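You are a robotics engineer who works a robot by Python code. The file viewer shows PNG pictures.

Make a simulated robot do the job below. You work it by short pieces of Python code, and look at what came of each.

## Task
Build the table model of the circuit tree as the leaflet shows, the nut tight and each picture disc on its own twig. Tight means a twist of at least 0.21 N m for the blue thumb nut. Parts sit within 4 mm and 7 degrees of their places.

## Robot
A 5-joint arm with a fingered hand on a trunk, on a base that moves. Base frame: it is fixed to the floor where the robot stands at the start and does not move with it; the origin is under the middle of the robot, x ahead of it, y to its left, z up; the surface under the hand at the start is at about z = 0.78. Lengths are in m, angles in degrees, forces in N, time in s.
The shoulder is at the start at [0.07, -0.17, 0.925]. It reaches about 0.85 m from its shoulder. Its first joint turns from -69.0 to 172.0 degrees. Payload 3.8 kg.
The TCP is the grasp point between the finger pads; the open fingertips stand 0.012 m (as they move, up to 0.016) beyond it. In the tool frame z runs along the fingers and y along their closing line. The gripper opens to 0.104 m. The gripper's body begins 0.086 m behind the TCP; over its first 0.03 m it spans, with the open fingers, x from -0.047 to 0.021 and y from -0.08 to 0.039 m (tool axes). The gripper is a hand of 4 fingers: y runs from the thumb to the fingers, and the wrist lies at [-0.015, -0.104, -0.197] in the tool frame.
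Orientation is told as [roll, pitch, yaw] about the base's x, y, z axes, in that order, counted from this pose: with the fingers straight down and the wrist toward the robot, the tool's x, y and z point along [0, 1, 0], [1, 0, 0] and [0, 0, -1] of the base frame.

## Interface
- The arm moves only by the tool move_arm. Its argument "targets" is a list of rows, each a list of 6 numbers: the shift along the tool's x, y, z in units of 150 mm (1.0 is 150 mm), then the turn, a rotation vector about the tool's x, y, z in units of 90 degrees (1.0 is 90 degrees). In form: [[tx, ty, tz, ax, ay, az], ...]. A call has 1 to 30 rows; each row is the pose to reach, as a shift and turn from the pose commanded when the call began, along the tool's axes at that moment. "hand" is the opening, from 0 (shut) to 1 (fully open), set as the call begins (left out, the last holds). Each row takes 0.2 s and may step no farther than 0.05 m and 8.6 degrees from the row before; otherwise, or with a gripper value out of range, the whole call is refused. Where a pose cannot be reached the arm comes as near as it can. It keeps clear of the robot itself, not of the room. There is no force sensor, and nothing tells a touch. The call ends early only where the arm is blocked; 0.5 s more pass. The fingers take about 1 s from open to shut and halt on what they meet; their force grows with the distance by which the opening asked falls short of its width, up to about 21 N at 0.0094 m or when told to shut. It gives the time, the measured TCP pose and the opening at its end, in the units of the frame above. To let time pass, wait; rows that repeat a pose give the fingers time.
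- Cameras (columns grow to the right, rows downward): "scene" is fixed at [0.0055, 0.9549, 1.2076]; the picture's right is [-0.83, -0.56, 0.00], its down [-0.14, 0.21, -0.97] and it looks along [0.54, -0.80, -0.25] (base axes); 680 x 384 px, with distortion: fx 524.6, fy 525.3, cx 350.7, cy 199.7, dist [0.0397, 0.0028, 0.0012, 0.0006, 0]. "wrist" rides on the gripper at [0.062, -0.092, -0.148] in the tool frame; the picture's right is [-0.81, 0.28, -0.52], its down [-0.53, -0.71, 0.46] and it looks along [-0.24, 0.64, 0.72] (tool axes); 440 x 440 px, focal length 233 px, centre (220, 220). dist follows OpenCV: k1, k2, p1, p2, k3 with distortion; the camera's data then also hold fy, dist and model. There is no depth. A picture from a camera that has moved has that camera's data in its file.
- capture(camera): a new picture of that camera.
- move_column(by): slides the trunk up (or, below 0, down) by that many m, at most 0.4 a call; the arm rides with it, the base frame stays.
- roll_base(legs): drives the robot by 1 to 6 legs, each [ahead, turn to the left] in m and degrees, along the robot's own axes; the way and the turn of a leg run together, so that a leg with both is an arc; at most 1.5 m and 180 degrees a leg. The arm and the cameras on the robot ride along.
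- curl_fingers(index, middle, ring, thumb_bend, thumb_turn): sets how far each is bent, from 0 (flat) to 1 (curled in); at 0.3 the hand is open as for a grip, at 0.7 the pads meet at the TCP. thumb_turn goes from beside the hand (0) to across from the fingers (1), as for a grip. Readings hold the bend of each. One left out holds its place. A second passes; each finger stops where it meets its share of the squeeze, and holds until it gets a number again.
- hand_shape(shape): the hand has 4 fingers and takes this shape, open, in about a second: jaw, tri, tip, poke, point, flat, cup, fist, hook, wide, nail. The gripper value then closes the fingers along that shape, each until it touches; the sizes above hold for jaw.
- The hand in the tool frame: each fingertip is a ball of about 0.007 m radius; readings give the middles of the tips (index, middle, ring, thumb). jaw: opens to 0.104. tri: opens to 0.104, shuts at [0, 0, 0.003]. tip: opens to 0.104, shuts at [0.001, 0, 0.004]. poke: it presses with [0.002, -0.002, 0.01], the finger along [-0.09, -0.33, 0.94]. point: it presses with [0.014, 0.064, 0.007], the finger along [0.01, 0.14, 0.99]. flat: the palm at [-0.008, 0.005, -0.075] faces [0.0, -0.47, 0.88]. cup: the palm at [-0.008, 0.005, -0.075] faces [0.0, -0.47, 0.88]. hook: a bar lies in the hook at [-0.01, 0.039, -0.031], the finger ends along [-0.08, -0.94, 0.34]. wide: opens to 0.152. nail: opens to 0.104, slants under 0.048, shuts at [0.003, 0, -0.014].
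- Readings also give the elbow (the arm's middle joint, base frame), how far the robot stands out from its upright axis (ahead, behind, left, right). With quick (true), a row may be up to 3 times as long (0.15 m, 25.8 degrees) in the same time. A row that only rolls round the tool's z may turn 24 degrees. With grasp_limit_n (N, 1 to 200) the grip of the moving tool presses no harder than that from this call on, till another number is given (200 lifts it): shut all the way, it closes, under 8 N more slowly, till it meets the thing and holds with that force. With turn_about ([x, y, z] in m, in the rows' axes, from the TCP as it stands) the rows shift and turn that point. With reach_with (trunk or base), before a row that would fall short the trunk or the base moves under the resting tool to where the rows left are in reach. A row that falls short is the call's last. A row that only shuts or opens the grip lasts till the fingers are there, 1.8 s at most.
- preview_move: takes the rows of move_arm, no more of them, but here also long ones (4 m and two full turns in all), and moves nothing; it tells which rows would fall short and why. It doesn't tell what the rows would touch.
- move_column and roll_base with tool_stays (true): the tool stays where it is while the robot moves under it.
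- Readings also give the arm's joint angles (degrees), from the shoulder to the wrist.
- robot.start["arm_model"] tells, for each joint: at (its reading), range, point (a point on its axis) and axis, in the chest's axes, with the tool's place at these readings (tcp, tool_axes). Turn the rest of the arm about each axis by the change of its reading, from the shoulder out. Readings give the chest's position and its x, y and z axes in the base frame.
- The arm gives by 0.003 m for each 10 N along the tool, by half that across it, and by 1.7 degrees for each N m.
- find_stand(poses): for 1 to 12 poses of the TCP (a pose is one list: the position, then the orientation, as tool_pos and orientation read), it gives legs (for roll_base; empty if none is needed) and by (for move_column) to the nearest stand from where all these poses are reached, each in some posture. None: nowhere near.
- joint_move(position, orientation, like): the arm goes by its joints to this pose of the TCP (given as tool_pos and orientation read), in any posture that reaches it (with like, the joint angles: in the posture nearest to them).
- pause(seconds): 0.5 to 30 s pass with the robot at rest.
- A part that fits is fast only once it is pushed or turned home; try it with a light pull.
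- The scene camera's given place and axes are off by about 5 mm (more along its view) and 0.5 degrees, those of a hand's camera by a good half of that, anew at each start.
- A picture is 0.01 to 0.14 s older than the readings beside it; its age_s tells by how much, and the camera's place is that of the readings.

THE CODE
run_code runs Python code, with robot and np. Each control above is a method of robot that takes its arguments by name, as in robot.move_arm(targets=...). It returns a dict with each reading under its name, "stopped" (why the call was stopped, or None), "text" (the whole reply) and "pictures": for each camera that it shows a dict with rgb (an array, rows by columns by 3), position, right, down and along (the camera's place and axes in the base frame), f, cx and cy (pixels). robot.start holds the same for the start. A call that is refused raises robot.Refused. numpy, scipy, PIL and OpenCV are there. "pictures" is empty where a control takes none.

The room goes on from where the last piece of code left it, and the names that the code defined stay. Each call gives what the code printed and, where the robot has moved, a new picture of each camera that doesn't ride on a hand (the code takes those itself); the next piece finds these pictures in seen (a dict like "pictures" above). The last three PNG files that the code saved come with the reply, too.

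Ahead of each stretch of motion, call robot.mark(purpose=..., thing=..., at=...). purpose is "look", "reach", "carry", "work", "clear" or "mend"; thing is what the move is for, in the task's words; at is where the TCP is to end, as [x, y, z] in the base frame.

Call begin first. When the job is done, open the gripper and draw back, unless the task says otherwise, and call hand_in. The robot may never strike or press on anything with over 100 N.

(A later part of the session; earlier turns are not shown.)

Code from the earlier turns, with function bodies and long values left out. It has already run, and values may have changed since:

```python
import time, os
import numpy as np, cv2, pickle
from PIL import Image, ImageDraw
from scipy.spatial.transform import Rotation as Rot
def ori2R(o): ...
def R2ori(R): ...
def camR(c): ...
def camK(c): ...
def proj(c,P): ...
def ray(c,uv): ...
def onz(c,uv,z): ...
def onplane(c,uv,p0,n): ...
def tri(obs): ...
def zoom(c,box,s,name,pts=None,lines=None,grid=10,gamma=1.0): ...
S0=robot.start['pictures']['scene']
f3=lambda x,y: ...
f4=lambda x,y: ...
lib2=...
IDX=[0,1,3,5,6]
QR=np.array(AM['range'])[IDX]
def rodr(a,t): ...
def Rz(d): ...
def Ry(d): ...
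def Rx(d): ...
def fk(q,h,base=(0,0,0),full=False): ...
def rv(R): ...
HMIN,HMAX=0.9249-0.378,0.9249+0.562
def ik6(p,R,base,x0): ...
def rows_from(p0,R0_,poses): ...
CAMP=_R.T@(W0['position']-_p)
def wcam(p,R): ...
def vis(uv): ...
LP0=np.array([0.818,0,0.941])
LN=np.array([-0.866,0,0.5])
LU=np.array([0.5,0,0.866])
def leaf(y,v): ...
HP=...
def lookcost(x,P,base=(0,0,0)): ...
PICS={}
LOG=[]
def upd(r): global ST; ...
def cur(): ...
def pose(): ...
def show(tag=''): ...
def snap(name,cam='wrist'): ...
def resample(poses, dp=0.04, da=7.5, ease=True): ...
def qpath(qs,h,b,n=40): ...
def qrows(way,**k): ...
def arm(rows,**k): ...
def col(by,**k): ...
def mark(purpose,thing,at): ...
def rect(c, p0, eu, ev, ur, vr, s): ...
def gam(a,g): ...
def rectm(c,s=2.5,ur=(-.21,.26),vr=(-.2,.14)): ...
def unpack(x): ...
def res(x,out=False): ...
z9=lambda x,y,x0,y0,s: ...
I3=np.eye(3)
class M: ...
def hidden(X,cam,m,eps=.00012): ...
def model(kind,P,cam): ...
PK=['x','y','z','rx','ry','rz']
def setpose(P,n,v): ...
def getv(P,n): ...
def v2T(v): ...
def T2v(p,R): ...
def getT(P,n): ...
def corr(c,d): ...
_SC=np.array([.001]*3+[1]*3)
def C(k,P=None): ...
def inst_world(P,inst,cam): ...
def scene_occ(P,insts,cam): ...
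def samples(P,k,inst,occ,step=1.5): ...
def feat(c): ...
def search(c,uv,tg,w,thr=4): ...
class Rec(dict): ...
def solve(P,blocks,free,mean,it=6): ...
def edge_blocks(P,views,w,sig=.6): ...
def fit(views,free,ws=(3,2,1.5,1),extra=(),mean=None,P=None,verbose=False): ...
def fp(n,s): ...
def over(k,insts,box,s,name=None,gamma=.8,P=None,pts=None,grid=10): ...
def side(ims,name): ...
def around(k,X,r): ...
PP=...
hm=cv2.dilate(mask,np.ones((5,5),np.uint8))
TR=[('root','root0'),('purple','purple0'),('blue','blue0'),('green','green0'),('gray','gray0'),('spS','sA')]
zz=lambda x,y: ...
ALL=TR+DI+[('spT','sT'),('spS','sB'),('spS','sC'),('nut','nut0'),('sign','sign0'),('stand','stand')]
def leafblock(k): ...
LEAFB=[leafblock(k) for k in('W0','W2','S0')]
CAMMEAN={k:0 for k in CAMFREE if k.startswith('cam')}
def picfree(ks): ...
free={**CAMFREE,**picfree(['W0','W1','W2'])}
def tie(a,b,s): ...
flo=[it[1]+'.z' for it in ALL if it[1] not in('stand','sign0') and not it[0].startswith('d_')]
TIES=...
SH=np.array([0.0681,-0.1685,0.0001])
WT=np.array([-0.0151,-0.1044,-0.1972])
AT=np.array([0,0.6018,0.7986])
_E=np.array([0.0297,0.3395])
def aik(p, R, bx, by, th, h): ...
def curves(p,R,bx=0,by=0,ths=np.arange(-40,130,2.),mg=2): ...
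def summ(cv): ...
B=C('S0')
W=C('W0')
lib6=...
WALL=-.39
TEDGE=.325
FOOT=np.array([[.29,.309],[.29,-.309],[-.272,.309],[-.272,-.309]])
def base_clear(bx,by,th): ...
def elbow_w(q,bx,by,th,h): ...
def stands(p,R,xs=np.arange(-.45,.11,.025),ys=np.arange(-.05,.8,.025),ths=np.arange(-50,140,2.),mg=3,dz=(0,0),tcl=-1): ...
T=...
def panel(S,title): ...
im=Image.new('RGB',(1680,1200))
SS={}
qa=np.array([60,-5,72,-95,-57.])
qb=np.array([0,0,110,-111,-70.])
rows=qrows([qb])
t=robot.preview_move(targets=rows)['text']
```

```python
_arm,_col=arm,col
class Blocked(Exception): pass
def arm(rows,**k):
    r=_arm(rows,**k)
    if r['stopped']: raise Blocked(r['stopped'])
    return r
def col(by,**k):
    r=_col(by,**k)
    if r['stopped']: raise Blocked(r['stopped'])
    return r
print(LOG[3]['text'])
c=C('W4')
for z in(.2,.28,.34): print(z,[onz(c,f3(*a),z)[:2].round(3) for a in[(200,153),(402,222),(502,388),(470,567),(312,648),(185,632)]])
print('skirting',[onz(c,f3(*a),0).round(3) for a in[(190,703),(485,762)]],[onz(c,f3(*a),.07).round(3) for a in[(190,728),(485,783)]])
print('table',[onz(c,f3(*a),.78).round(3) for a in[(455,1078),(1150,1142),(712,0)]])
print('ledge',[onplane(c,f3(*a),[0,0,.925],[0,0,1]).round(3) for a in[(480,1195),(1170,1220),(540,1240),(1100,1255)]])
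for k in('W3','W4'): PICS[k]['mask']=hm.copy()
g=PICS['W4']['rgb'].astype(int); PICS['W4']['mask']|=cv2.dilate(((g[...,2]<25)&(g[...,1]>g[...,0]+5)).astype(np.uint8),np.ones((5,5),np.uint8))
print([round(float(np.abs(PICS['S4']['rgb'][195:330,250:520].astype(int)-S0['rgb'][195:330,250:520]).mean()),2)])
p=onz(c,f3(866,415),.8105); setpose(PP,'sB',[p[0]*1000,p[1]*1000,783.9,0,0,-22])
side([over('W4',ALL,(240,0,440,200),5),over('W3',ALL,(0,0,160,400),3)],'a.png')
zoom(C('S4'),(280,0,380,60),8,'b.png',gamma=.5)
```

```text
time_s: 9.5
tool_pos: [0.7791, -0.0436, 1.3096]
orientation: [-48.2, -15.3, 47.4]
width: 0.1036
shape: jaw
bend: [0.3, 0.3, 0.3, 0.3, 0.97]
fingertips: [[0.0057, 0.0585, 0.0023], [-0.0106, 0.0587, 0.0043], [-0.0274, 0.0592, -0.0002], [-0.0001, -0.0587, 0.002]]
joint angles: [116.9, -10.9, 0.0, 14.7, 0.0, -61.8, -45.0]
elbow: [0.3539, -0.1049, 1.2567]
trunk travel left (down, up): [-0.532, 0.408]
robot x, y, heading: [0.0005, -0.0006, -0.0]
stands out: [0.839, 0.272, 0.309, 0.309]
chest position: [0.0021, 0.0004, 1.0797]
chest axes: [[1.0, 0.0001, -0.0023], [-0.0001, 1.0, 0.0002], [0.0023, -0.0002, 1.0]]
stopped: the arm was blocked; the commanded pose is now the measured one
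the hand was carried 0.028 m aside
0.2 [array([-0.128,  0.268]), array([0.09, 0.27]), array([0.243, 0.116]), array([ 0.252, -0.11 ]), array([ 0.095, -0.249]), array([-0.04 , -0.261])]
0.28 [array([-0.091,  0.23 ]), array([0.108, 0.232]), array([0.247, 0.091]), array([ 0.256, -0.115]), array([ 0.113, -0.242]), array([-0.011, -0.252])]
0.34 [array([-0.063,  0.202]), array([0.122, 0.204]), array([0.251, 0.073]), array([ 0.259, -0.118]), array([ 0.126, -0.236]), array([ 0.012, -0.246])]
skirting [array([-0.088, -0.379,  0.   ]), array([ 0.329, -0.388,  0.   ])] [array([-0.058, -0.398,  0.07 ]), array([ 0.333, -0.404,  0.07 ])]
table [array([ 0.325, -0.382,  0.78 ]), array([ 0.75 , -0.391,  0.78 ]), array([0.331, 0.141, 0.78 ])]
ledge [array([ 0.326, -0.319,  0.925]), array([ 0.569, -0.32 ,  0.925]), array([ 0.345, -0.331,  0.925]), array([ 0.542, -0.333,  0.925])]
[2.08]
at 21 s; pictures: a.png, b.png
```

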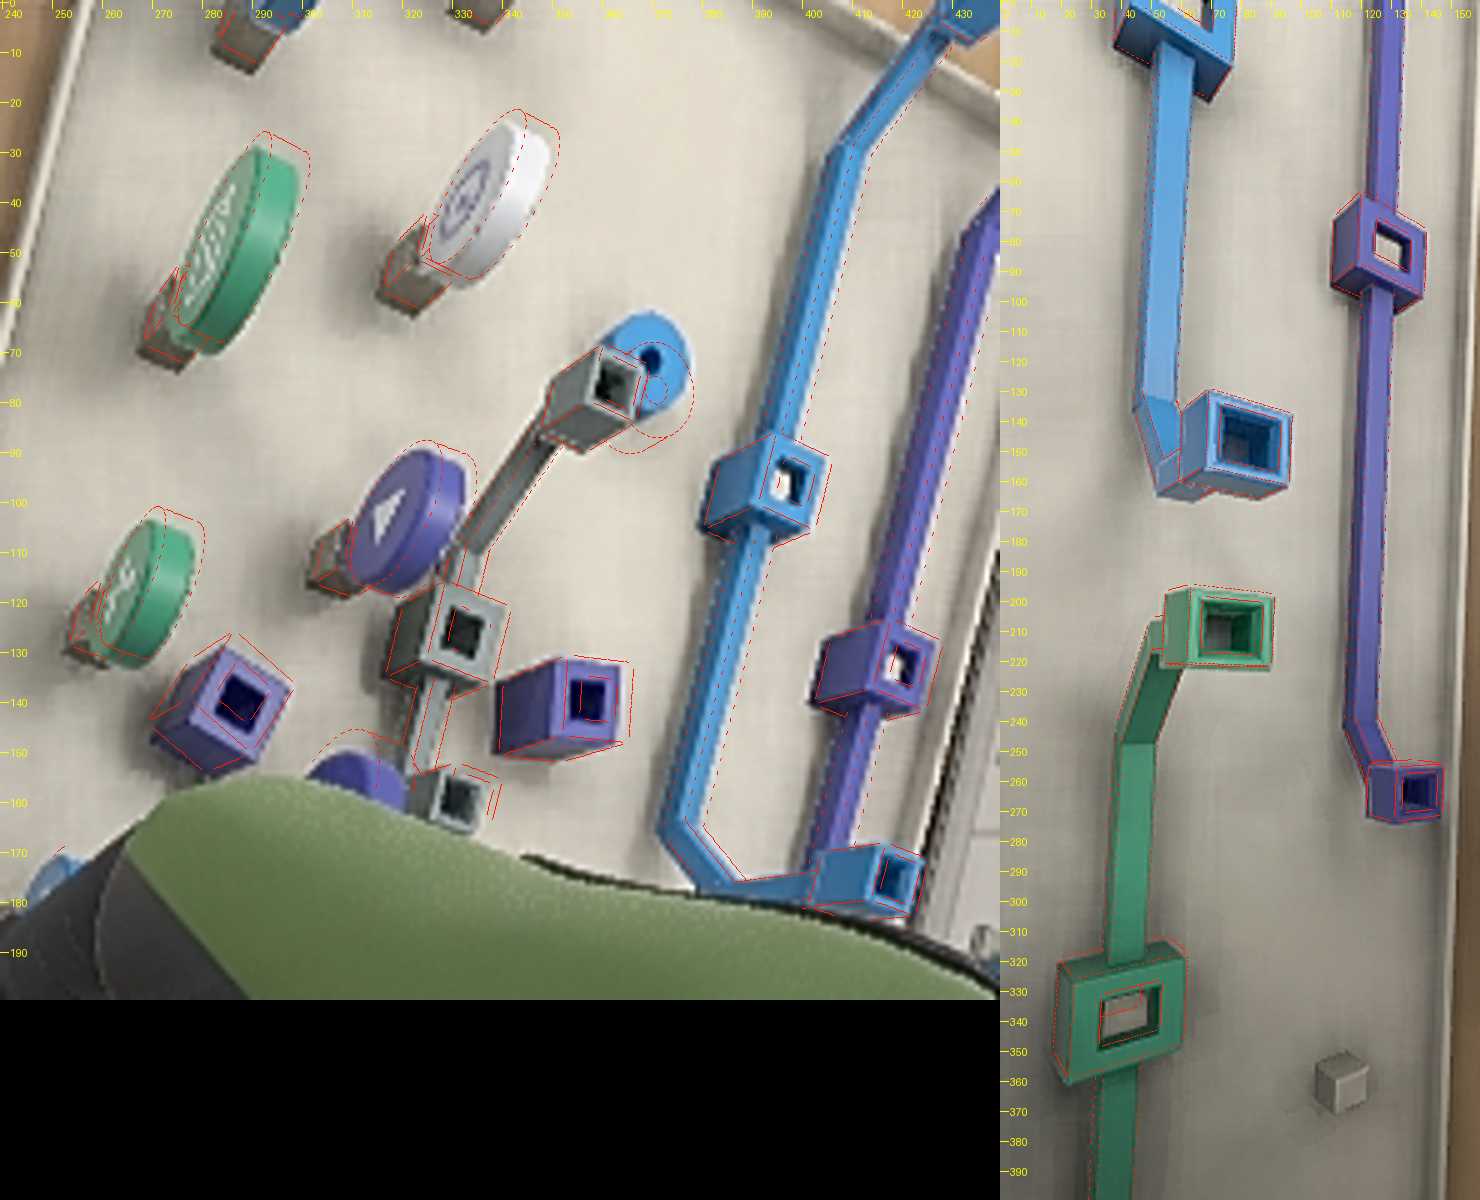

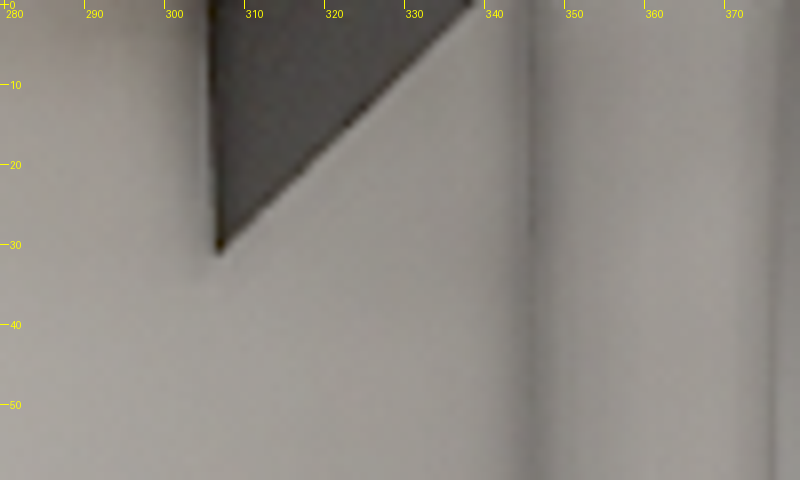

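```python
setpose(PP,'nut0',[557.5,114,788,0,0,0])
for k,ks in [('W3',TR),('W4',ALL)]: fit({k:[i for i in ks if i[1] not in('stand','sign0')]},fp('pic_'+k,[2,2,2,.3,.3,.3]),ws=(4,3,2,1)); print(k,getv(PP,'pic_'+k))
free.update(picfree(['W3','W4'])); free['nut0.z']=4; flo.remove('nut0.z'); TIES[0]=tie(flo,['floor']*len(flo),.05)
ALLS=ALL+[('rim','rim',1)]
V0={'S0':ALLS,'W0':TR+[('d_chart','chart0')],'W1':TR,'W3':TR[1:4],'W4':[i for i in ALL if i[1] not in('stand','sign0','sT','sC','root0','green0')]}
sg=fit(V0,free,ws=(2.5,2,1.5,1,1),extra=LEAFB+TIES,mean={**CAMMEAN,**{k:0 for k in free if k.startswith('pic')}})
print({k:round(float(PP[k]),1) for k in free if k.split('.')[-1] not in PK or k.split('.')[0][-1] in 'LR' or k=='rod.z'})
for it in ALL+[(0,'cam_wrist'),(0,'cam_scene')]+[(0,'pic_W%d'%i) for i in range(5)]:
    if it[0]!='holder': print(it[1],getv(PP,it[1]).round(2))
side([over('W4',ALL,(240,0,440,200),5),over('S0',ALL,(340,235,450,305),7)],'a.png')
for l in LOG:
    q=np.array(l['joint angles'])[IDX]; p,R=fk(q,l['chest position'][2],l['robot x, y, heading']); print((np.array(l['tool_pos'])-p)*1000,np.degrees(rv(ori2R(l['orientation'])@R.T)),l['chest position'],l['chest axes'][2])
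```

```text
W3 [-0.9827  0.1344 -0.2211  0.249   0.2725  0.1022]
W4 [ 2.9594 -1.6243 -6.4281 -0.2297 -0.501   0.1748]
{'leaf.d': -6.2, 'a': 12.0, 'b': 6.4, 'root.h': 50.2, 'root.z0': 50.6, 'root.y1': 87.3, 'root.z1': 3.8, 'root.w': 6.0, 'root.t': 0.1, 'spT.h': 41.7, 'spS.h': 25.1, 'hub.h': 19.9, 'rod.w': 7.8, 'rod.z': 10.1, 'sock.h': 17.3, 'sock.a': 8.0, 'sock.b': 5.8, 'post.h': 246.4, 'post.a': 6.0, 'stud.h': 33.0, 'stud.r': 3.7, 'plate.t': 9.8, 'plate.a': 65.5, 'plate.b': 120.6, 'slot.a': 4.2, 'slot.ai': 4.2, 'slot.h': 12.3, 'slot.b': 64.3, 'slot.bi': 60.4, 'purpleL.y1': 155.8, 'purpleL.y2': 181.8, 'purpleL.z': 74.3, 'purpleR.y1': 163.0, 'purpleR.y2': 182.2, 'purpleR.z': 49.3, 'blueL.y1': 115.2, 'blueL.y2': 140.1, 'blueL.z': 54.3, 'blueR.y1': 113.8, 'blueR.y2': 139.7, 'blueR.z': 84.5, 'greenL.y1': 71.5, 'greenL.y2': 97.4, 'greenL.z': 79.7, 'greenR.y1': 71.0, 'greenR.y2': 97.6, 'greenR.z': 54.3, 'grayL.y1': 29.2, 'grayL.y2': 55.2, 'grayL.z': 59.2, 'grayR.y1': 42.8, 'grayR.y2': 55.5, 'grayR.z': 38.6, 'disc.t': 11.3, 'peg.a': 4.1, 'peg.h': 14.0, 'foot.a': 5.9, 'foot.h': 18.1, 'hold.a': 7.2, 'hold.h': 15.3, 'nut.r': 14.6, 'nut.h': 10.4, 'nut.ri': 4.0, 'sign.t': 0.4, 'sign.l': 119.1, 'sign.h': 28.2, 'd_phone.r': 21.4, 'd_clock.r': 17.8, 'd_cloud.r': 21.6, 'd_mail.r': 21.4, 'd_person.r': 17.5, 'd_search.r': 17.6, 'd_play.r': 17.6, 'd_chart.r': 20.9, 'd_book.r': 25.9, 'floor': 783.8}
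root0 [ 556.81 -188.41  783.85    0.      0.     -2.15]
purple0 [675.31  49.3  783.84   0.     0.    -1.24]
blue0 [613.87  90.69 783.84   0.     0.    -1.21]
green0 [ 607.85 -185.71  783.85    0.      0.     -1.2 ]
gray0 [510.21   8.29 783.85   0.     0.    -1.39]
sA [553.99  -0.81 783.85   0.     0.    11.65]
phone0 [477.53 204.13 823.26   0.     0.    -2.57]
clock0 [475.35 113.65 819.34   0.     0.    -1.65]
cloud0 [406.16 160.14 823.61   0.     0.    -1.39]
mail0 [404.08  69.6  823.46   0.     0.    -1.69]
person0 [402.31 -20.87 819.37   0.     0.    -1.63]
search0 [ 400.08 -110.79  819.95    0.      0.     -1.72]
play0 [473.73  23.06 818.96   0.     0.    -0.76]
chart0 [470.66 -64.72 824.47   0.     0.    -2.59]
book0 [ 468.88 -166.87  827.81    0.      0.     -2.53]
sT [388.59 235.31 783.84   0.     0.   -40.  ]
sB [442.48 -35.35 783.84   0.     0.   -13.34]
sC [ 447.61 -253.17  783.85    0.      0.      7.71]
nut0 [557.99 112.78 787.62   0.     0.     0.  ]
sign0 [ 402.43 -233.94  786.61    0.      0.     -1.63]
stand [517.98 471.78 790.6    0.     0.    15.07]
cam_wrist [ 3.36  0.24  2.8   0.02 -0.02  0.16]
cam_scene [ 2.59 -0.52 -2.61 -0.48  0.18  0.2 ]
pic_W0 [-0.19 -0.58 -0.4   0.03 -0.02  0.02]
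pic_W1 [-0.49  0.81  0.48 -0.05 -0.04 -0.  ]
pic_W2 [ 0.85  0.27  0.27 -0.03  0.04 -0.04]
pic_W3 [-0.34 -0.23 -0.04  0.06  0.03  0.02]
pic_W4 [ 0.39 -0.26 -0.13 -0.01 -0.    0.01]
[ 1.5637  0.1644 -0.2998] [-0.0004 -0.0939 -0.0075] [-0.0016, 0.0004, 0.9249] [0.0, -0.0001, 1.0]
[ 1.8609 -0.6357  0.2253] [-0.0004  0.0061 -0.0075] [-0.0002, -0.0005, 0.7377] [0.0003, -0.0001, 1.0]
[ 1.398  -0.0454  0.1023] [-0.0012 -0.0659  0.1566] [-0.0003, -0.0005, 0.738] [0.0002, -0.0001, 1.0]
[ 4.597  -1.2629 -1.9609] [-0.0476  0.2337 -0.038 ] [0.0021, 0.0004, 1.0797] [0.0023, -0.0002, 1.0]
[ 2.5509 -1.8891  0.4205] [ 0.026  -0.003  -0.0078] [0.0001, -0.0011, 1.0788] [0.0001, -0.0001, 1.0]
[ 2.3657 -0.9406 -2.2616] [ 0.026  -0.003  -0.0078] [0.0001, 0.0001, 1.4305] [0.0002, -0.0002, 1.0]
[ 2.4284 -0.3215 -2.0498] [-0.0381  0.0737 -0.1289] [-0.0003, 0.0001, 1.4304] [-0.0001, -0.0002, 1.0]
at 21 s; pictures: a.png
```

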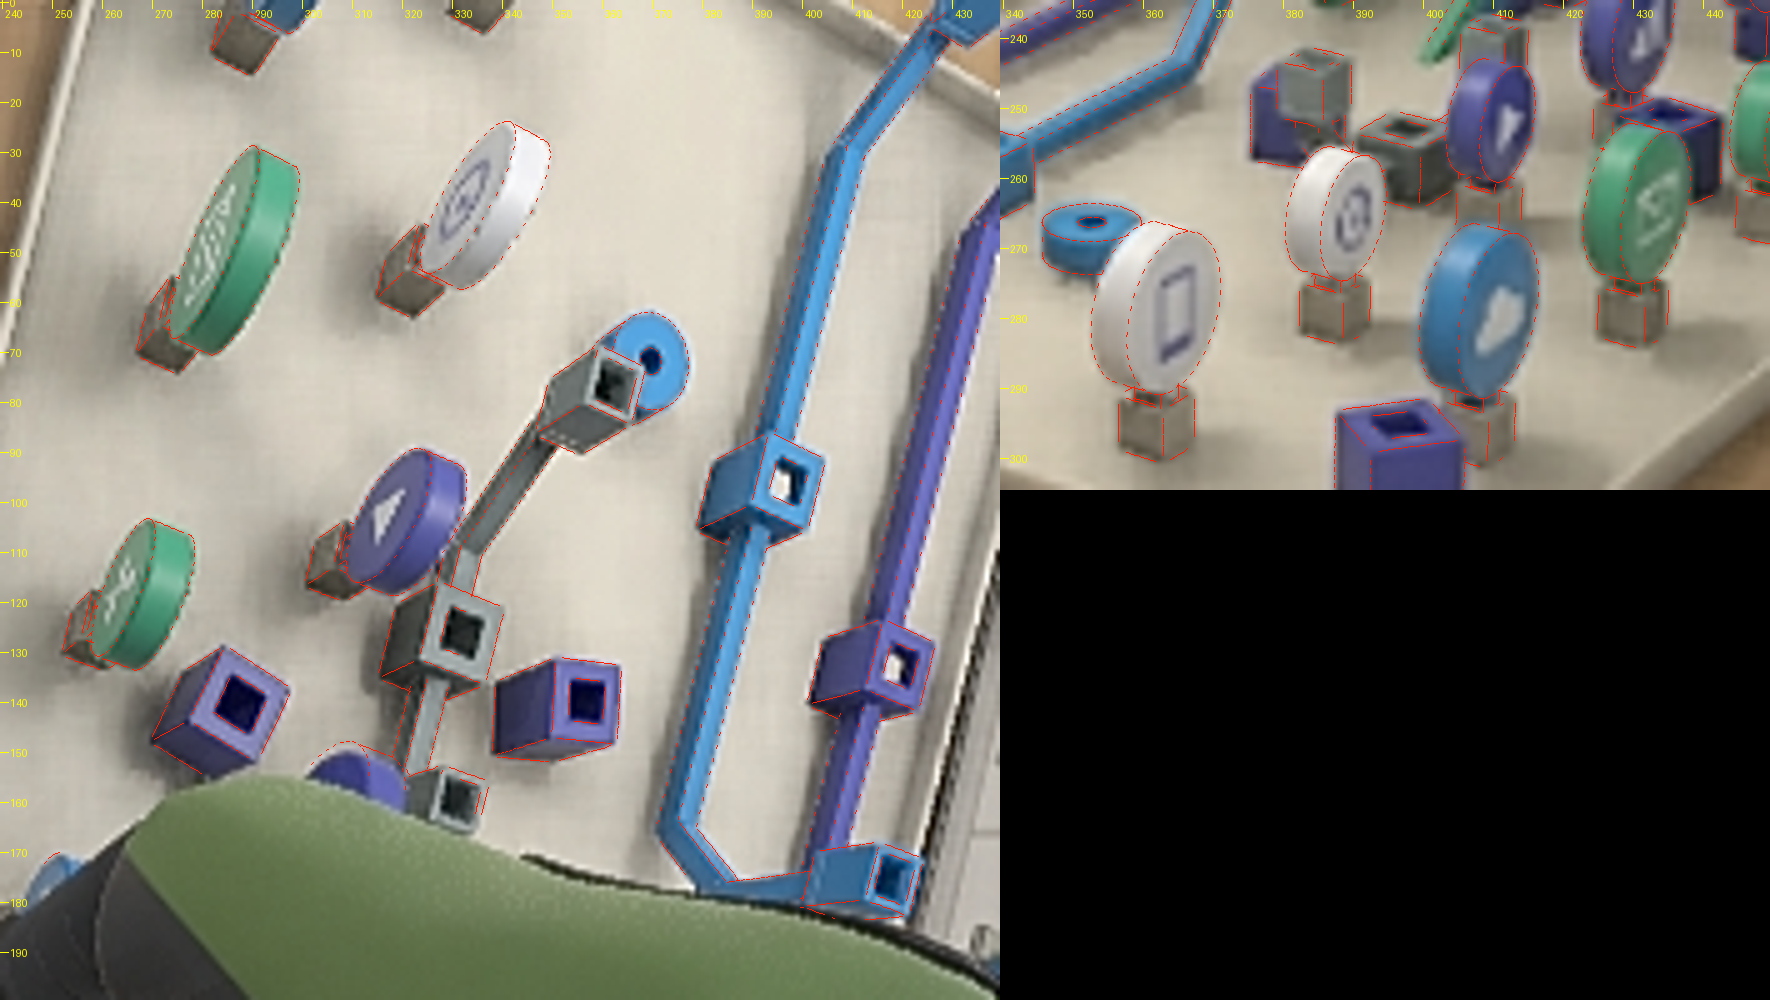

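```python
lib2=lib2.replace("+R@np.array([-0.0019,0.001,0])",""); exec(lib2)
SH=np.array([0.07,-0.1695,0.0001])
lib7 = r'''
def base_clear(bx,by,th): return by-.325+.38+.0,TEDGE-(bx+.3)
def arc(b,s,a):
    s=np.asarray(s,float); a=np.asarray(a,float); t=np.radians(a); ch=s*np.sinc(t/2/np.pi); m=np.radians(b[2])+t/2
    return b[0]+ch*np.cos(m),b[1]+ch*np.sin(m),b[2]+a
def feas(p,R,b,h,W=np.ones(3)):
    # nearest orientation that five joints give at this stand; W weighs turns about world x,y,z
    R1=R.copy()
    for _ in range(8):
        q,e,m=aik(p,R1,*b,h)
        if abs(e)<.003: break
        g=np.array([aik(p,rodr(a,1e-3)@R1,*b,h)[1]-e for a in I3])/1e-3; d=-e*(g/W)/(g@(g/W)); n=np.linalg.norm(d)
        if n>.25: d*=.25/n
        R1=Rot.from_rotvec(d).as_matrix()@R1
    q,e,m=aik(p,R1,*b,h); return q,R1,float(m),np.degrees(np.linalg.norm(rv(R1@R.T)))
def solve_h(p,R,b,h0,span=.12,wt=2.):
    hs=np.clip(h0+np.arange(-span,span,.0005),HMIN,HMAX); q,e,m=aik(p,R,*b,hs)
    i=np.argmin(np.abs(e)+wt*np.abs(hs-h0)+(m<1)*100); return hs[i],q[i],float(e[i]),float(m[i])
def qpen(q):
    mg=np.minimum(q-QR[:,0],QR[:,1]-q); mg[...,2]-=18
    return (np.maximum(0,np.array([14,10,16,14,14])-mg)*.35).sum(-1)+np.maximum(0,q[...,1]-72)*.3+((q[...,1]<-3)&(q[...,0]<20))*20+((q[...,3]<-100)&(q[...,4]<-35))*20
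def cands(p,R,b,hr,ss=np.arange(-.5,.501,.02),aa=np.arange(-90,90.1,1.),dz=0,pre=(0,)):
    out=[]
    for a0 in pre:
        S,A=[v.ravel() for v in np.meshgrid(ss,aa,indexing='ij')]; b1=(b[0],b[1],b[2]+a0); X,Y,T=arc(b1,S,A); Xm,Ym,_=arc(b1,S/2,A/2)
        Wp=p+R@WT; t=np.radians(T); d=np.hypot(Wp[0]-X-SH[0]*np.cos(t)+SH[1]*np.sin(t),Wp[1]-Y-SH[0]*np.sin(t)-SH[1]*np.cos(t))
        k=(np.minimum(Y,Ym)>-.005)&(np.maximum(X,Xm)<.045)&(np.minimum(X,Xm)>-.3)&(np.maximum(Y,Ym)<.66)&(d<.62); S,A,X,Y,T=S[k],A[k],X[k],Y[k],T[k]
        hs=np.arange(hr[0],hr[1]+1e-6,.02); q,e,m=aik(p,R,X[:,None],Y[:,None],T[:,None],hs[None])
        i,j=np.nonzero((e[:,1:]*e[:,:-1]<=0)&(m[:,1:]>0)&(m[:,:-1]>0)); h=hs[j]+.02*e[i,j]/(e[i,j]-e[i,j+1])
        i2,j2=np.nonzero((np.abs(e)<.25)&(m>0)); i=np.r_[i,i2]; h=np.r_[h,hs[j2]]
        S,A,X,Y,T=S[i],A[i],X[i],Y[i],T[i]; q,e,m=aik(p,R,X,Y,T,h); E=elbow_w(q,X,Y,T,h)
        k=(m>2)&(E[:,1]>WALL+.13)&((E[:,2]+dz>.96)|(E[:,0]<.24))
        out.append(np.c_[np.full(len(S),a0),S,A,X,Y,T,h,q][k])
    return np.concatenate(out)
def ccost(Cn,h0,q0):
    return (Cn[:,0]!=0)*1.5+np.abs(Cn[:,0])/30+np.abs(Cn[:,1])/.15+np.abs(Cn[:,2])/30+np.abs(Cn[:,6]-h0)*10+np.abs(Cn[:,7:]-q0).max(1)/40+qpen(Cn[:,7:].copy())
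# ---- clearance
def twolink(a,b,l1,l2,sgn):
    d=b-a; L=np.linalg.norm(d[1:]); u=d[1:]/L; x=np.clip((L*L+l1*l1-l2*l2)/(2*L),0,l1); y=np.sqrt(max(l1*l1-x*x,0))
    return np.r_[(a[0]+b[0])/2,a[1:]+u*x+sgn*y*np.array([u[1],-u[0]])]
def seg(a,b,r0,r1,n): return [np.r_[a+(b-a)*t,r0+(r1-r0)*t] for t in np.linspace(0,1,n)]
def hand_spheres(tips):
    tips=np.array(tips,float); S=[]; L=[]
    for i,(t,x) in enumerate(zip(tips[:3],(.0105,-.0105,-.031))):
        a=np.array([x,.03,-.078]); m=twolink(a,t,.052,.040,1); s=seg(a,m,.01,.0095,5)+seg(m,t,.009,.007,6); S+=s; L+=[('index','middle','ring')[i]]*len(s)
    a=np.array([0.003,-.02,-.088]); m=twolink(a,tips[3],.052,.048,-1); s=seg(a,m,.018,.012,6)+seg(m,tips[3],.0095,.007,7); S+=s; L+=['thumb']*len(s)
    for x in(-.034,-.012,.009):
        s=seg(np.array([x,.028,-.088]),np.array([x*.7-.004,-.058,-.112]),.014,.02,6); S+=s; L+=['palm']*len(s)
    s=seg(WT+AT*.075,WT,.04,.04,3); S+=s; L+=['wrist']*3
    S.append(np.r_[CAMP+[0,0,-.008],.024]); L.append('camera')
    return np.array(S),L
def part_points(kind):
    m=model(kind,PP,np.array([1.,.3,.5])); X=[]
    for a,b in m.segs: X+=[a+(b-a)*t for t in np.linspace(0,1,max(2,int(np.linalg.norm(b-a)/.006)))]
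    X=np.array(X); _,i=np.unique(np.round(X/.003),axis=0,return_index=True); return X[i]
def env(skip=()):
    E=[('table','b',np.array([.63,.3,.76]),I3,np.array([.305,.69,.02])),('wall','b',np.array([0,WALL-.5,1]),I3,np.array([3,.5,2])),
       ('ledge','b',np.array([.25,-.355,.925]),I3,np.array([.345,.037,.02])),('backwall','b',np.array([1.42,0,1]),I3,np.array([.5,3,2])),
       ('shelf','b',np.array([.76,.3,1.6]),I3,np.array([.22,.9,.22])),('leaflet','b',LP0-LN*.009+[0,-.027,0]-LU*.028,np.array([LN,[0,1,0],LU]).T,np.array([.003,.215,.158])),
       ('tray','b',np.array([.535,-.03,.782]),Rz(-1.2),np.array([.183,.286,.0019]))]
    for c,hh in[((.181,0),(.003,.286)),((-.181,0),(.003,.286)),((0,.284),(.183,.003)),((0,-.284),(.183,.003))]: E.append(('rim','b',np.array([.535,-.03,.787])+Rz(-1.2)@np.r_[c,0],Rz(-1.2),np.r_[hh,.007]))
    for kind,n in WORLD:
        if n in skip: continue
        o=scene_occ(PP,[(kind,n)],np.array([0,1.,1.2]))
        E+=[(n,'b',c,R,np.maximum(h,.002)) for c,R,h in o.boxes]+[(n,'c',c,R,np.array([r,hl])) for c,R,r,hl in o.cyls]
    return E
def sdist(X,E):
    D=np.empty((len(X),len(E)))
    for j,(n,t,c,R,h) in enumerate(E):
        o=(X-c)@R; d=np.abs(o)-h if t=='b' else np.c_[np.hypot(o[:,0],o[:,1]),np.abs(o[:,2])]-h
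        D[:,j]=np.linalg.norm(np.maximum(d,0),axis=1)+np.minimum(d.max(1),0)
    return D
def clear(states,tips=None,held=None,skip=(),n=4,lim=.03):
    # states: (q,h,base); held: (kind,p,R) in the tool frame
    HS,L=hand_spheres(ST['fingertips'] if tips is None else tips); L=list(L)+['arm']*14
    if held is not None:
        X=part_points(held[0])@held[2].T+held[1]; L+=['held']*len(X)
    E=env(skip); best={}; A=[]
    for q,h,b in states:
        p,R,pts=fk(q,h,b,True); S=[np.c_[p+HS[:,:3]@R.T,HS[:,3]],np.array(seg(pts[1],pts[2],.06,.055,7)+seg(pts[2],pts[3],.055,.04,7))]
        if held is not None: S.append(np.c_[p+X@R.T,np.zeros(len(X))])
        A.append(np.concatenate(S))
    A=np.array(A); F=A.reshape(-1,4); D=(sdist(F[:,:3],E)-F[:,3:]).reshape(len(A),len(L),len(E)); Dm=D.min(0); Da=D.argmin(0)
    for i,j in zip(*np.nonzero(Dm<lim)):
        k=(L[i],E[j][0])
        if k not in best or Dm[i,j]<best[k][0]: best[k]=(Dm[i,j],Da[i,j])
    return [(k[0]+'-'+k[1],round(float(v[0])*1000,1),'%d/%d'%(v[1],len(A)-1)) for k,v in sorted(best.items(),key=lambda kv:kv[1][0])][:n]
def roll(legs):
    r=upd(robot.roll_base(legs=[[float(a),float(b)] for a,b in legs])); show('roll')
    if r['stopped']: raise Blocked(r['stopped'])
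    return r
def base_states(q,h,b,legs,n=12):
    S=[]
    for s,a in legs:
        S+=[(q,h,np.array(arc(b,s*t,a*t),float)) for t in np.linspace(0,1,n)]; b=S[-1][2]
    return S
'''
open('lib7.py','w').write(lib7); exec(lib7)
PP.update({'root.t':5,'root.z0':48,'root.z1':2.5,'sign.t':4,'spS.h':25,'spT.h':42,'root.h':50,'hub.h':20})
WORLD=[it for it in ALL]
mark('reach','root piece',[.557,-.188,.822])
r=upd(robot.hand_shape(shape='tri')); print(r['text'])
def drawhand(k,box,s):
    c=C(k); st=c['st']; p=np.array(st['tool_pos']); R=ori2R(st['orientation']); HS,L=hand_spheres(st['fingertips']); X=p+HS[:,:3]@R.T
    im=zoom(c,box,s,None,gamma=.7,grid=0); d=ImageDraw.Draw(im)
    for x,r_,l in zip(X,HS[:,3],L):
        z=(x-c['position'])@c['along']
        if z<.05: continue
        u=(proj(c,x)[0]-box[:2]+.5)*s; rr=r_/z*c['f']*s; d.ellipse([u[0]-rr,u[1]-rr,u[0]+rr,u[1]+rr],outline=(255,0,0) if l!='palm' else (255,255,0))
    return im
snap('W5'); snap('S5','scene')
side([drawhand('S1',(340,30,450,190),5),drawhand('W5',(150,140,330,380),4),drawhand('S5',(465,100,545,220),6)],'a.png')
```

```text
time_s: 21.8
tool_pos: [0.345, -0.1988, 0.9403]
orientation: [1.1, 37.5, 70.7]
width: 0.1018
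shape: tri
bend: [0.31, 0.3, 0.93, 0.3, 0.97]
fingertips: [[0.0083, 0.0584, 0.003], [-0.0085, 0.0592, 0.0038], [-0.0251, -0.0083, -0.0514], [-0.0001, -0.0587, 0.002]]
joint angles: [-0.2, 0.1, 0.0, 110.7, 0.0, -111.5, -70.0]
elbow: [0.0982, -0.1671, 1.0918]
trunk travel left (down, up): [-0.883, 0.057]
robot x, y, heading: [0.0003, -0.0006, -0.0]
stands out: [0.414, 0.272, 0.309, 0.309]
chest position: [-0.0001, 0.0001, 1.4304]
chest axes: [[1.0, 0.0, -0.0001], [0.0, 1.0, 0.0001], [0.0001, -0.0001, 1.0]]
at 22 s; pictures: scene, a.png
```

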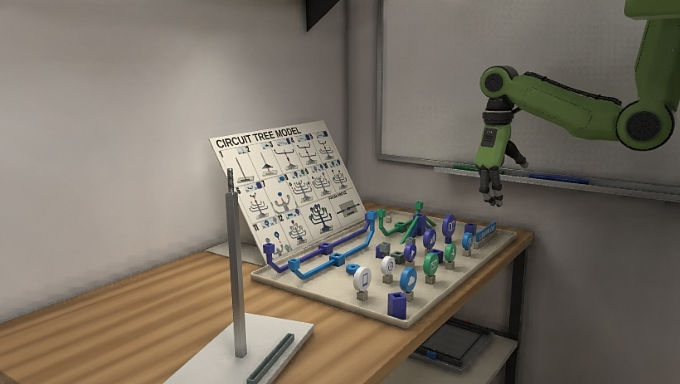

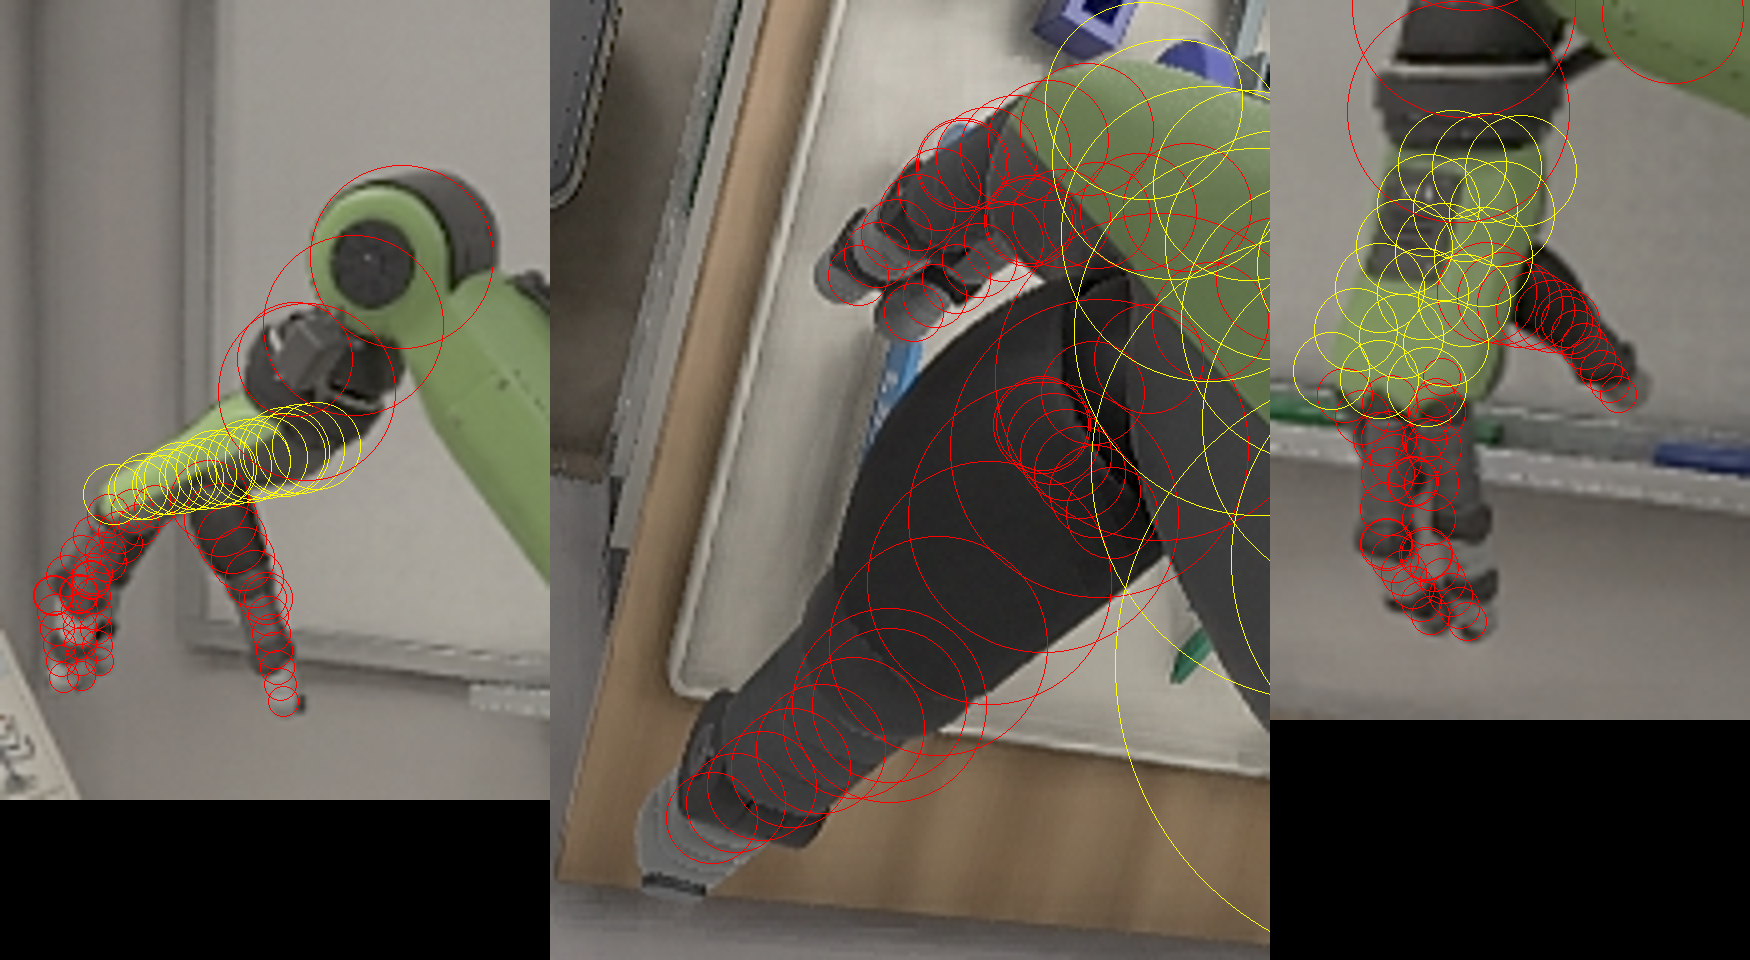

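```python
lib8 = r'''
def tipsw(w):
    y=w/2+.007; z=.0085-.006*((y-.032)/.027)**2
    return [[.0084,y,z],[-.0085,y,z],[-.025,-.008,-.051],[0,-y,z-.001]]
def grasp(n,zc,roll,yaw=0,off=(0,0,.006),pitch=0):
    p,R=getT(PP,n); Rt=R@ori2R([roll,pitch,yaw]); pt=p+R@np.array([0,0,zc])-Rt@np.array(off)
    return pt,Rt,(Rt.T@(p-pt),Rt.T@R)
def tool_for(p,R,rel):
    Rt=R@rel[1].T; return p-Rt@rel[0],Rt
def tree(y,z,x=0,yaw=0):
    p,R=getT(PP,'stand'); return p+R@np.array([x,y,z]),R@Rz(yaw)
def plan2(p1,R1,p2,R2,hr1=(1.1,1.47),hr2=(1.3,1.47),dz2=-.28,N=14,top=4,b=None,h=None,q=None,**kw):
    q0,h0,b0=cur(); b0=b0 if b is None else b; h0=h or h0; q0=q0 if q is None else q
    C1=cands(p1,R1,b0,hr1,**kw); 
    if not len(C1): print('no stand'); return []
    c1=ccost(C1,h0,q0); o=np.argsort(c1); sel=[]
    for i in o:
        if all(np.hypot(*(C1[i,3:5]-C1[j,3:5]))>.03 or abs(C1[i,5]-C1[j,5])>8 for j in sel): sel.append(i)
        if len(sel)>=N: break
    out=[]
    for i in sel:
        C2=cands(p2,R2,C1[i,3:6],hr2,ss=np.arange(-.5,.501,.02),aa=np.arange(-70,70.1,1.),dz=dz2)
        if not len(C2): continue
        c2=ccost(C2,C1[i,6],C1[i,7:]); j=c2.argmin(); out.append((c1[i]+c2[j],C1[i],C2[j]))
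    out.sort(key=lambda t:t[0])
    for c,a,b_ in out[:top]: print(round(c,1),fs(a),'->',fs(b_))
    return out
def fs(a): return 'leg %.0f/%.2f/%.0f at (%.2f %.2f %.0f) h%.2f q%s'%(*a[:7],np.round(a[7:]).astype(int).tolist())
def legs_of(a): return ([(0,a[0])] if a[0] else [])+([(a[1],a[2])] if abs(a[1])>1e-6 or abs(a[2])>1e-6 else [])
def cart(pa,Ra,pb,Rb,b,h,n=12):
    Q=[]
    for t in np.linspace(0,1,n+1)[1:]:
        q,R1,m,er=feas(pa+(pb-pa)*t,Ra@Rot.from_rotvec(rv(Ra.T@Rb)*t).as_matrix(),b,h); Q.append(q)
        if m<-15: raise ValueError('out of reach %s %s'%(q,m))
    return Q
def dense(qs,n=30):
    from scipy.interpolate import PchipInterpolator as PI
    qs=np.array(qs,float); d=np.r_[0,np.cumsum(np.linalg.norm(np.diff(qs,axis=0),axis=1)+1e-6)]
    return list(PI(d,qs)(np.linspace(0,d[-1],n*(len(qs)-1)+1)))
def runq(Q,dp=.04,da=7.8,ease=True,**k):
    # Q: dense joint path from the present posture; rows are taken relative to it
    q,h,b=cur(); P=[fk(x,h,b) for x in [q]+list(Q)]; rs=resample(P,dp,da,ease)
    while len(rs):
        part,rs=rs[:30],rs[30:]; rows=rows_from(*P[0],part); t=robot.preview_move(targets=rows)['text']
        if not t.startswith('every'): raise Blocked('preview: '+t[:400])
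        r=arm(rows,**k); P=[part[-1]]
    return r
def chk(Q,h=None,b=None,step=2,**k):
    _,h0,b0=cur(); h=h or h0; b=b0 if b is None else b
    return clear([(x,h,b) for x in list(Q)[::step]+[Q[-1]]],**k)
'''
open('lib8.py','w').write(lib8); exec(lib8)
pg,Rg,rel=grasp('root0',.036,27)
pp_,Rp_=tool_for(*tree(0,.290),rel)
t0=time.time(); out=plan2(pg,Rg,pp_,Rp_,dz2=-.29,top=8); print(time.time()-t0)
```

```text
no stand
0.036028385162353516
at 22 s; pictures: none, as the robot has not moved
```

```python
t0=time.time(); out=plan2(pg,Rg,pp_,Rp_,dz2=-.29,top=8,pre=(0,30,45,60,75,90,105,120,135),N=25); print(time.time()-t0)
```

```text
17.9 leg 105/0.18/-60 at (0.04 0.17 45) h1.41 q[-37, 48, 34, 41, 99] -> leg 0/-0.22/1 at (-0.11 0.01 46) h1.46 q[48, 0, 55, -58, 40]
18.6 leg 120/0.18/-84 at (0.03 0.16 36) h1.37 q[-42, 58, 57, 27, 103] -> leg 0/-0.22/1 at (-0.14 0.03 37) h1.36 q[62, -7, 47, -64, 36]
18.8 leg 135/0.16/-88 at (-0.00 0.14 47) h1.39 q[-37, 51, 36, 38, 103] -> leg 0/-0.20/-6 at (-0.15 0.01 41) h1.40 q[62, -4, 38, -56, 38]
19.0 leg 120/0.22/-79 at (0.03 0.20 41) h1.37 q[-40, 54, 38, 41, 103] -> leg 0/-0.18/-7 at (-0.11 0.09 34) h1.38 q[48, -9, 71, -75, 32]
20.2 leg 120/0.26/-81 at (0.04 0.23 39) h1.35 q[-41, 57, 35, 46, 104] -> leg 0/-0.16/-10 at (-0.09 0.14 29) h1.36 q[44, -12, 84, -84, 28]
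20.3 leg 135/0.20/-90 at (0.00 0.18 45) h1.37 q[-39, 54, 34, 42, 105] -> leg 0/-0.16/-11 at (-0.12 0.08 34) h1.36 q[53, -8, 65, -74, 33]
24.1 leg 135/0.24/-90 at (0.00 0.22 45) h1.34 q[-39, 56, 27, 50, 108] -> leg 0/0.00/-15 at (0.00 0.22 30) h1.43 q[20, -12, 110, -87, 24]
0.5070550441741943
at 22 s; pictures: none, as the robot has not moved
```

```python
a=out[0][1]; q,h,b=cur(); legs=legs_of(a); print(legs,clear(base_states(q,h,b,legs),lim=.08))
mark('reach','root piece',pg)
roll(legs)
q,h,b=cur(); hs,qg,e,m=solve_h(pg,Rg,b,h); print(hs,qg,e,m)
pre=pg-Rg[:,2]*.06
qp,Rp,m,er=feas(pre,Rg,b,hs); print(qp,m,er)
Q=dense([q,qp]); print(chk(Q,hs,tips=tipsw(.07),lim=.06))
print(chk(cart(pre,Rp,pg,Rg,b,hs),hs,tips=tipsw(.044),lim=.06,n=8))
```

```text
[(0, np.float64(105.0)), (np.float64(0.1800000000000006), np.float64(-60.0))] [('middle-mail0', 58.5, '4/23'), ('middle-person0', 60.2, '2/23'), ('middle-search0', 60.4, '1/23'), ('middle-cloud0', 61.3, '5/23')]
roll t 29.3 p [0.4254, 0.2719, 0.9415] o [1.2, 37.4, 115.9] w 0.1018 q [  -0.2    0.1  110.5 -111.4  -69.8] h 1.4293 base [0.0451, 0.1636, 45.4] stop None
1.4138000000000002 [-35.5628  47.1037  32.0083  42.1265  98.1269] 0.07428251980008398 14.00832079972534
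[-43.2373  53.5291  32.5009  50.6108 106.1871] 14.50090410834607 6.045573602006164
[('thumb-table', -31.2, '9/16'), ('ring-table', -29.3, '9/16'), ('middle-table', -28.8, '6/16'), ('index-table', -28.0, '11/16')]
[('wrist-ledge', 1.7, '2/6'), ('palm-ledge', 6.4, '0/6'), ('middle-green0', 7.3, '6/6'), ('index-root0', 9.9, '4/6'), ('thumb-root0', 9.9, '6/6'), ('middle-root0', 10.0, '4/6'), ('index-green0', 13.3, '6/6'), ('arm-ledge', 16.6, '6/6')]
at 29 s; pictures: scene
```

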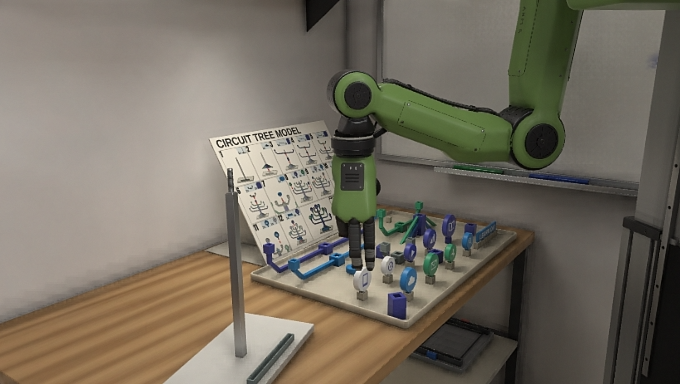

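```python
lib9 = r'''
def jac(q,h,b):
    p,R=fk(q,h,b); J=np.zeros((3,5))
    for i in range(5):
        d=q.copy(); d[i]+=.01; J[:,i]=(fk(d,h,b)[0]-p)/.01
    return p,J
def bez(c,t):
    c=[np.array(x,float) for x in c]
    while len(c)>1: c=[a+(b-a)*t for a,b in zip(c[:-1],c[1:])]
    return c[0]
def swing(q0,q1,h,b,d0=(0,0,0),d1=(0,0,0),n=40,hold=(0,0),via=None):
    # TCP on a Bezier curve, joints as near to an even blend as that allows
    q0=np.array(q0,float); q1=np.array(q1,float); p0=fk(q0,h,b)[0]; p1=fk(q1,h,b)[0]; c=[p0,p0+d0]+([] if via is None else [via])+[p1+d1,p1]; Q=[]; q=q0.copy(); Wi=np.array([1,1,1,1,.3])
    for t in np.linspace(0,1,n+1)[1:]:
        u=np.clip((t-hold[0])/(1-hold[0]-hold[1]),0,1); u=.5*u+.5*u*u*(3-2*u); qr=q0+(q1-q0)*u; pt=bez(c,t)
        for _ in range(12):
            p,J=jac(q,h,b); w=Wi/(1+np.maximum(0,1-(np.minimum(q-QR[:,0],QR[:,1]-q)-np.array([0,0,14,0,0]))/10)**2*20)
            d=qr-q; d=d*w/Wi; d=d+w*(J.T@np.linalg.solve((J*w)@J.T+1e-9*I3,pt-p-J@d)); q=q+d*min(.7,6/(np.abs(d).max()+1e-9))
            if np.abs(d).max()<.01: break
        Q.append(q.copy())
    Q[-1]=q1; return Q
def qinfo(Q):
    Q=np.array(Q); mg=np.minimum(Q-QR[:,0],QR[:,1]-Q).min(0); return 'margin %s jump %.1f'%(mg.round().tolist(),np.abs(np.diff(Q,axis=0)).max())
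'''
open('lib9.py','w').write(lib9); exec(lib9)
snap('S6','scene'); snap('W6')
side([zoom(C('S0'),(425,155,485,190),12,None,grid=5,gamma=.6),zoom(C('W4'),(250,385,310,440),10,None,grid=5,gamma=.8)],'a.png')
zoom(C('W6'),(0,0,440,440),2,'b.png',grid=20)
```

```text
at 29 s; pictures: a.png, b.png
```

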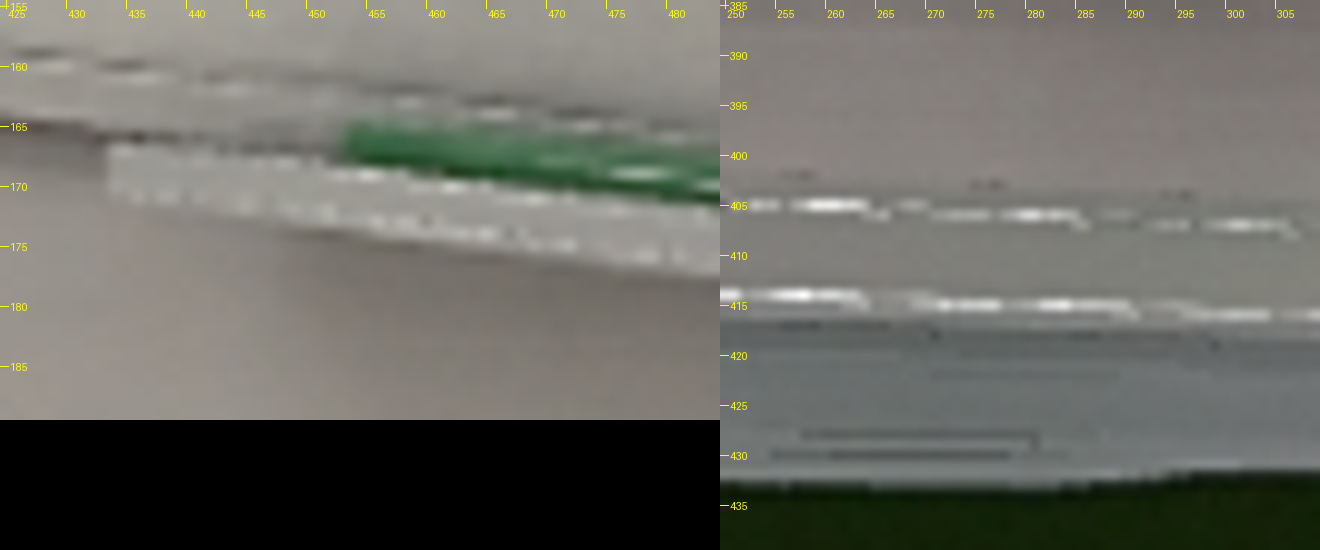

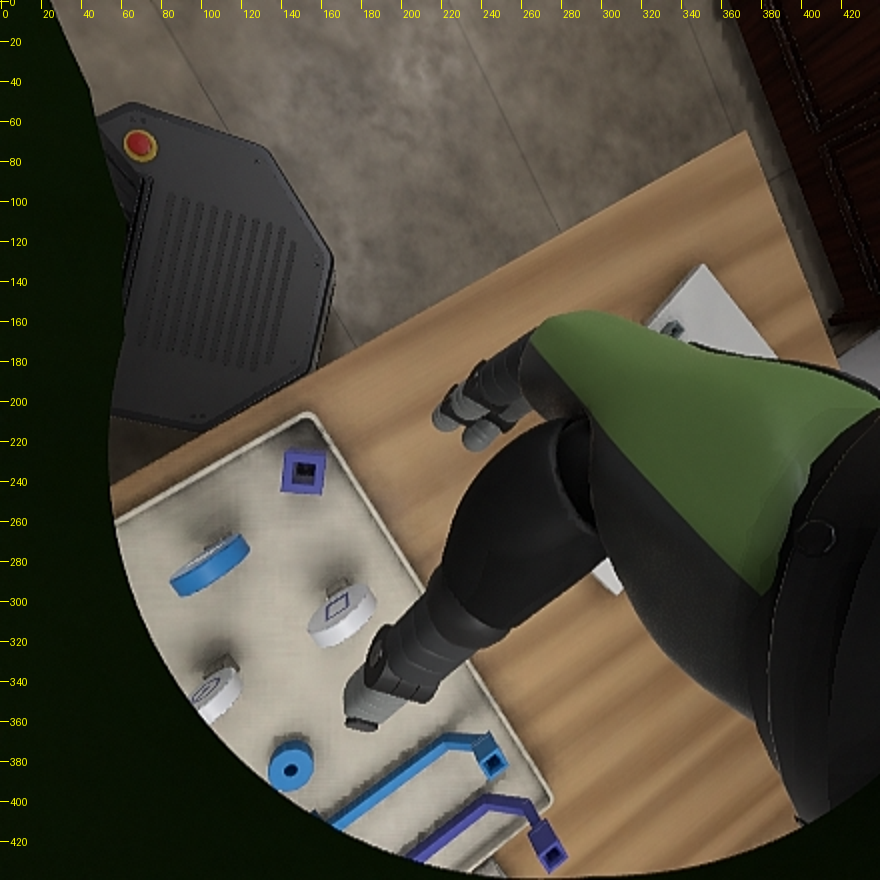

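```python
def line_yz(obs):
    A=[];bb=[]
    for c,uv in obs:
        v=ray(c,uv); n=np.array([v[2],-v[1]]); n/=np.linalg.norm(n); A.append(n); bb.append(n@c['position'][1:])
    return np.linalg.solve(A,bb)
print('ledge top',line_yz([(C('S0'),(462,170)),(C('W4'),(283,415))]),'bottom',line_yz([(C('S0'),(465,174.3)),(C('W4'),(280,405.7))]))
c=C('W6'); f2=lambda x,y:(x/2-.5,y/2-.5)
print('cabinet',[onz(c,f2(*a),0).round(2) for a in[(745,10),(835,320)]],'table end',onz(c,f2(747,130),.78))
def handmask(k,grow=.003):
    c=C(k); st=c['st']; p=np.array(st['tool_pos']); R=ori2R(st['orientation']); c0=corr(PICS[k],getv(PP,'cam_wrist')*_SC) if c['cam']=='wrist' else c
    HS,L=hand_spheres(st['fingertips']); X=p+HS[:,:3]@R.T; m=np.zeros(c['rgb'].shape[:2],np.uint8); D=Rot.random(60,random_state=0).apply([1,0,0]); last=None
    for x,r_,l in zip(X,HS[:,3],L):
        if c['cam']=='wrist' and l in('palm','wrist','camera','ring'): continue
        pts=x+D*(r_+grow); pts=pts[(pts-c0['position'])@c0['along']>.02]
        if len(pts)<3: continue
        uv=proj(c0,pts); hull=uv if last is None or last[0]!=l or l=='palm' else np.r_[uv,last[1]]; last=(l,uv)
        cv2.fillConvexPoly(m,cv2.convexHull(np.clip(hull,-2000,2000).astype(np.int32)),1)
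    if c['cam']=='wrist': cv2.fillPoly(m,[(np.array([(770,540),(800,485),(880,455),(1319,580),(1319,1319),(1250,1319),(1120,1090),(890,840),(790,640)])/3).astype(np.int32)],1)
    PICS[k]['mask']=m; return m
m=handmask('W6'); g=PICS['W6']['rgb'].astype(int); m|=cv2.dilate(((g.sum(2)<50)).astype(np.uint8),np.ones((5,5),np.uint8))
v6=[i for i in ALL if i[1] in('sT','cloud0','phone0','clock0','nut0','blue0','purple0','h_phone','stand')]
sg=fit({'W6':v6},fp('pic_W6',[2,2,2,.2,.2,.2]),ws=(4,3,2,1),verbose=True); print(getv(PP,'pic_W6'),C('W6')['position']-c['position'])
over('W6',v6,(60,110,400,440),4,'a.png')
```

```text
ledge top [-0.3287  0.9289] bottom [-0.3288  0.9184]
cabinet [array([0.03, 1.78, 0.  ]), array([0.91, 1.67, 0.  ])] table end [0.3478 0.6757 0.78  ]
[(('W6', 'purple0'), 172, 0.11), (('W6', 'blue0'), 183, 0.12), (('W6', 'phone0'), 71, 0.23), (('W6', 'clock0'), 50, 0.19), (('W6', 'cloud0'), 66, 0.29), (('W6', 'h_phone'), 28, 0.13), (('W6', 'sT'), 84, 0.19), (('W6', 'nut0'), 73, 0.17), (('W6', 'stand'), 44, 0.47)]
[ 3.4658 -2.9714  2.3096 -0.2315 -0.2196  0.102 ] [-0.0003  0.0048 -0.0016]
at 29 s; pictures: a.png
```

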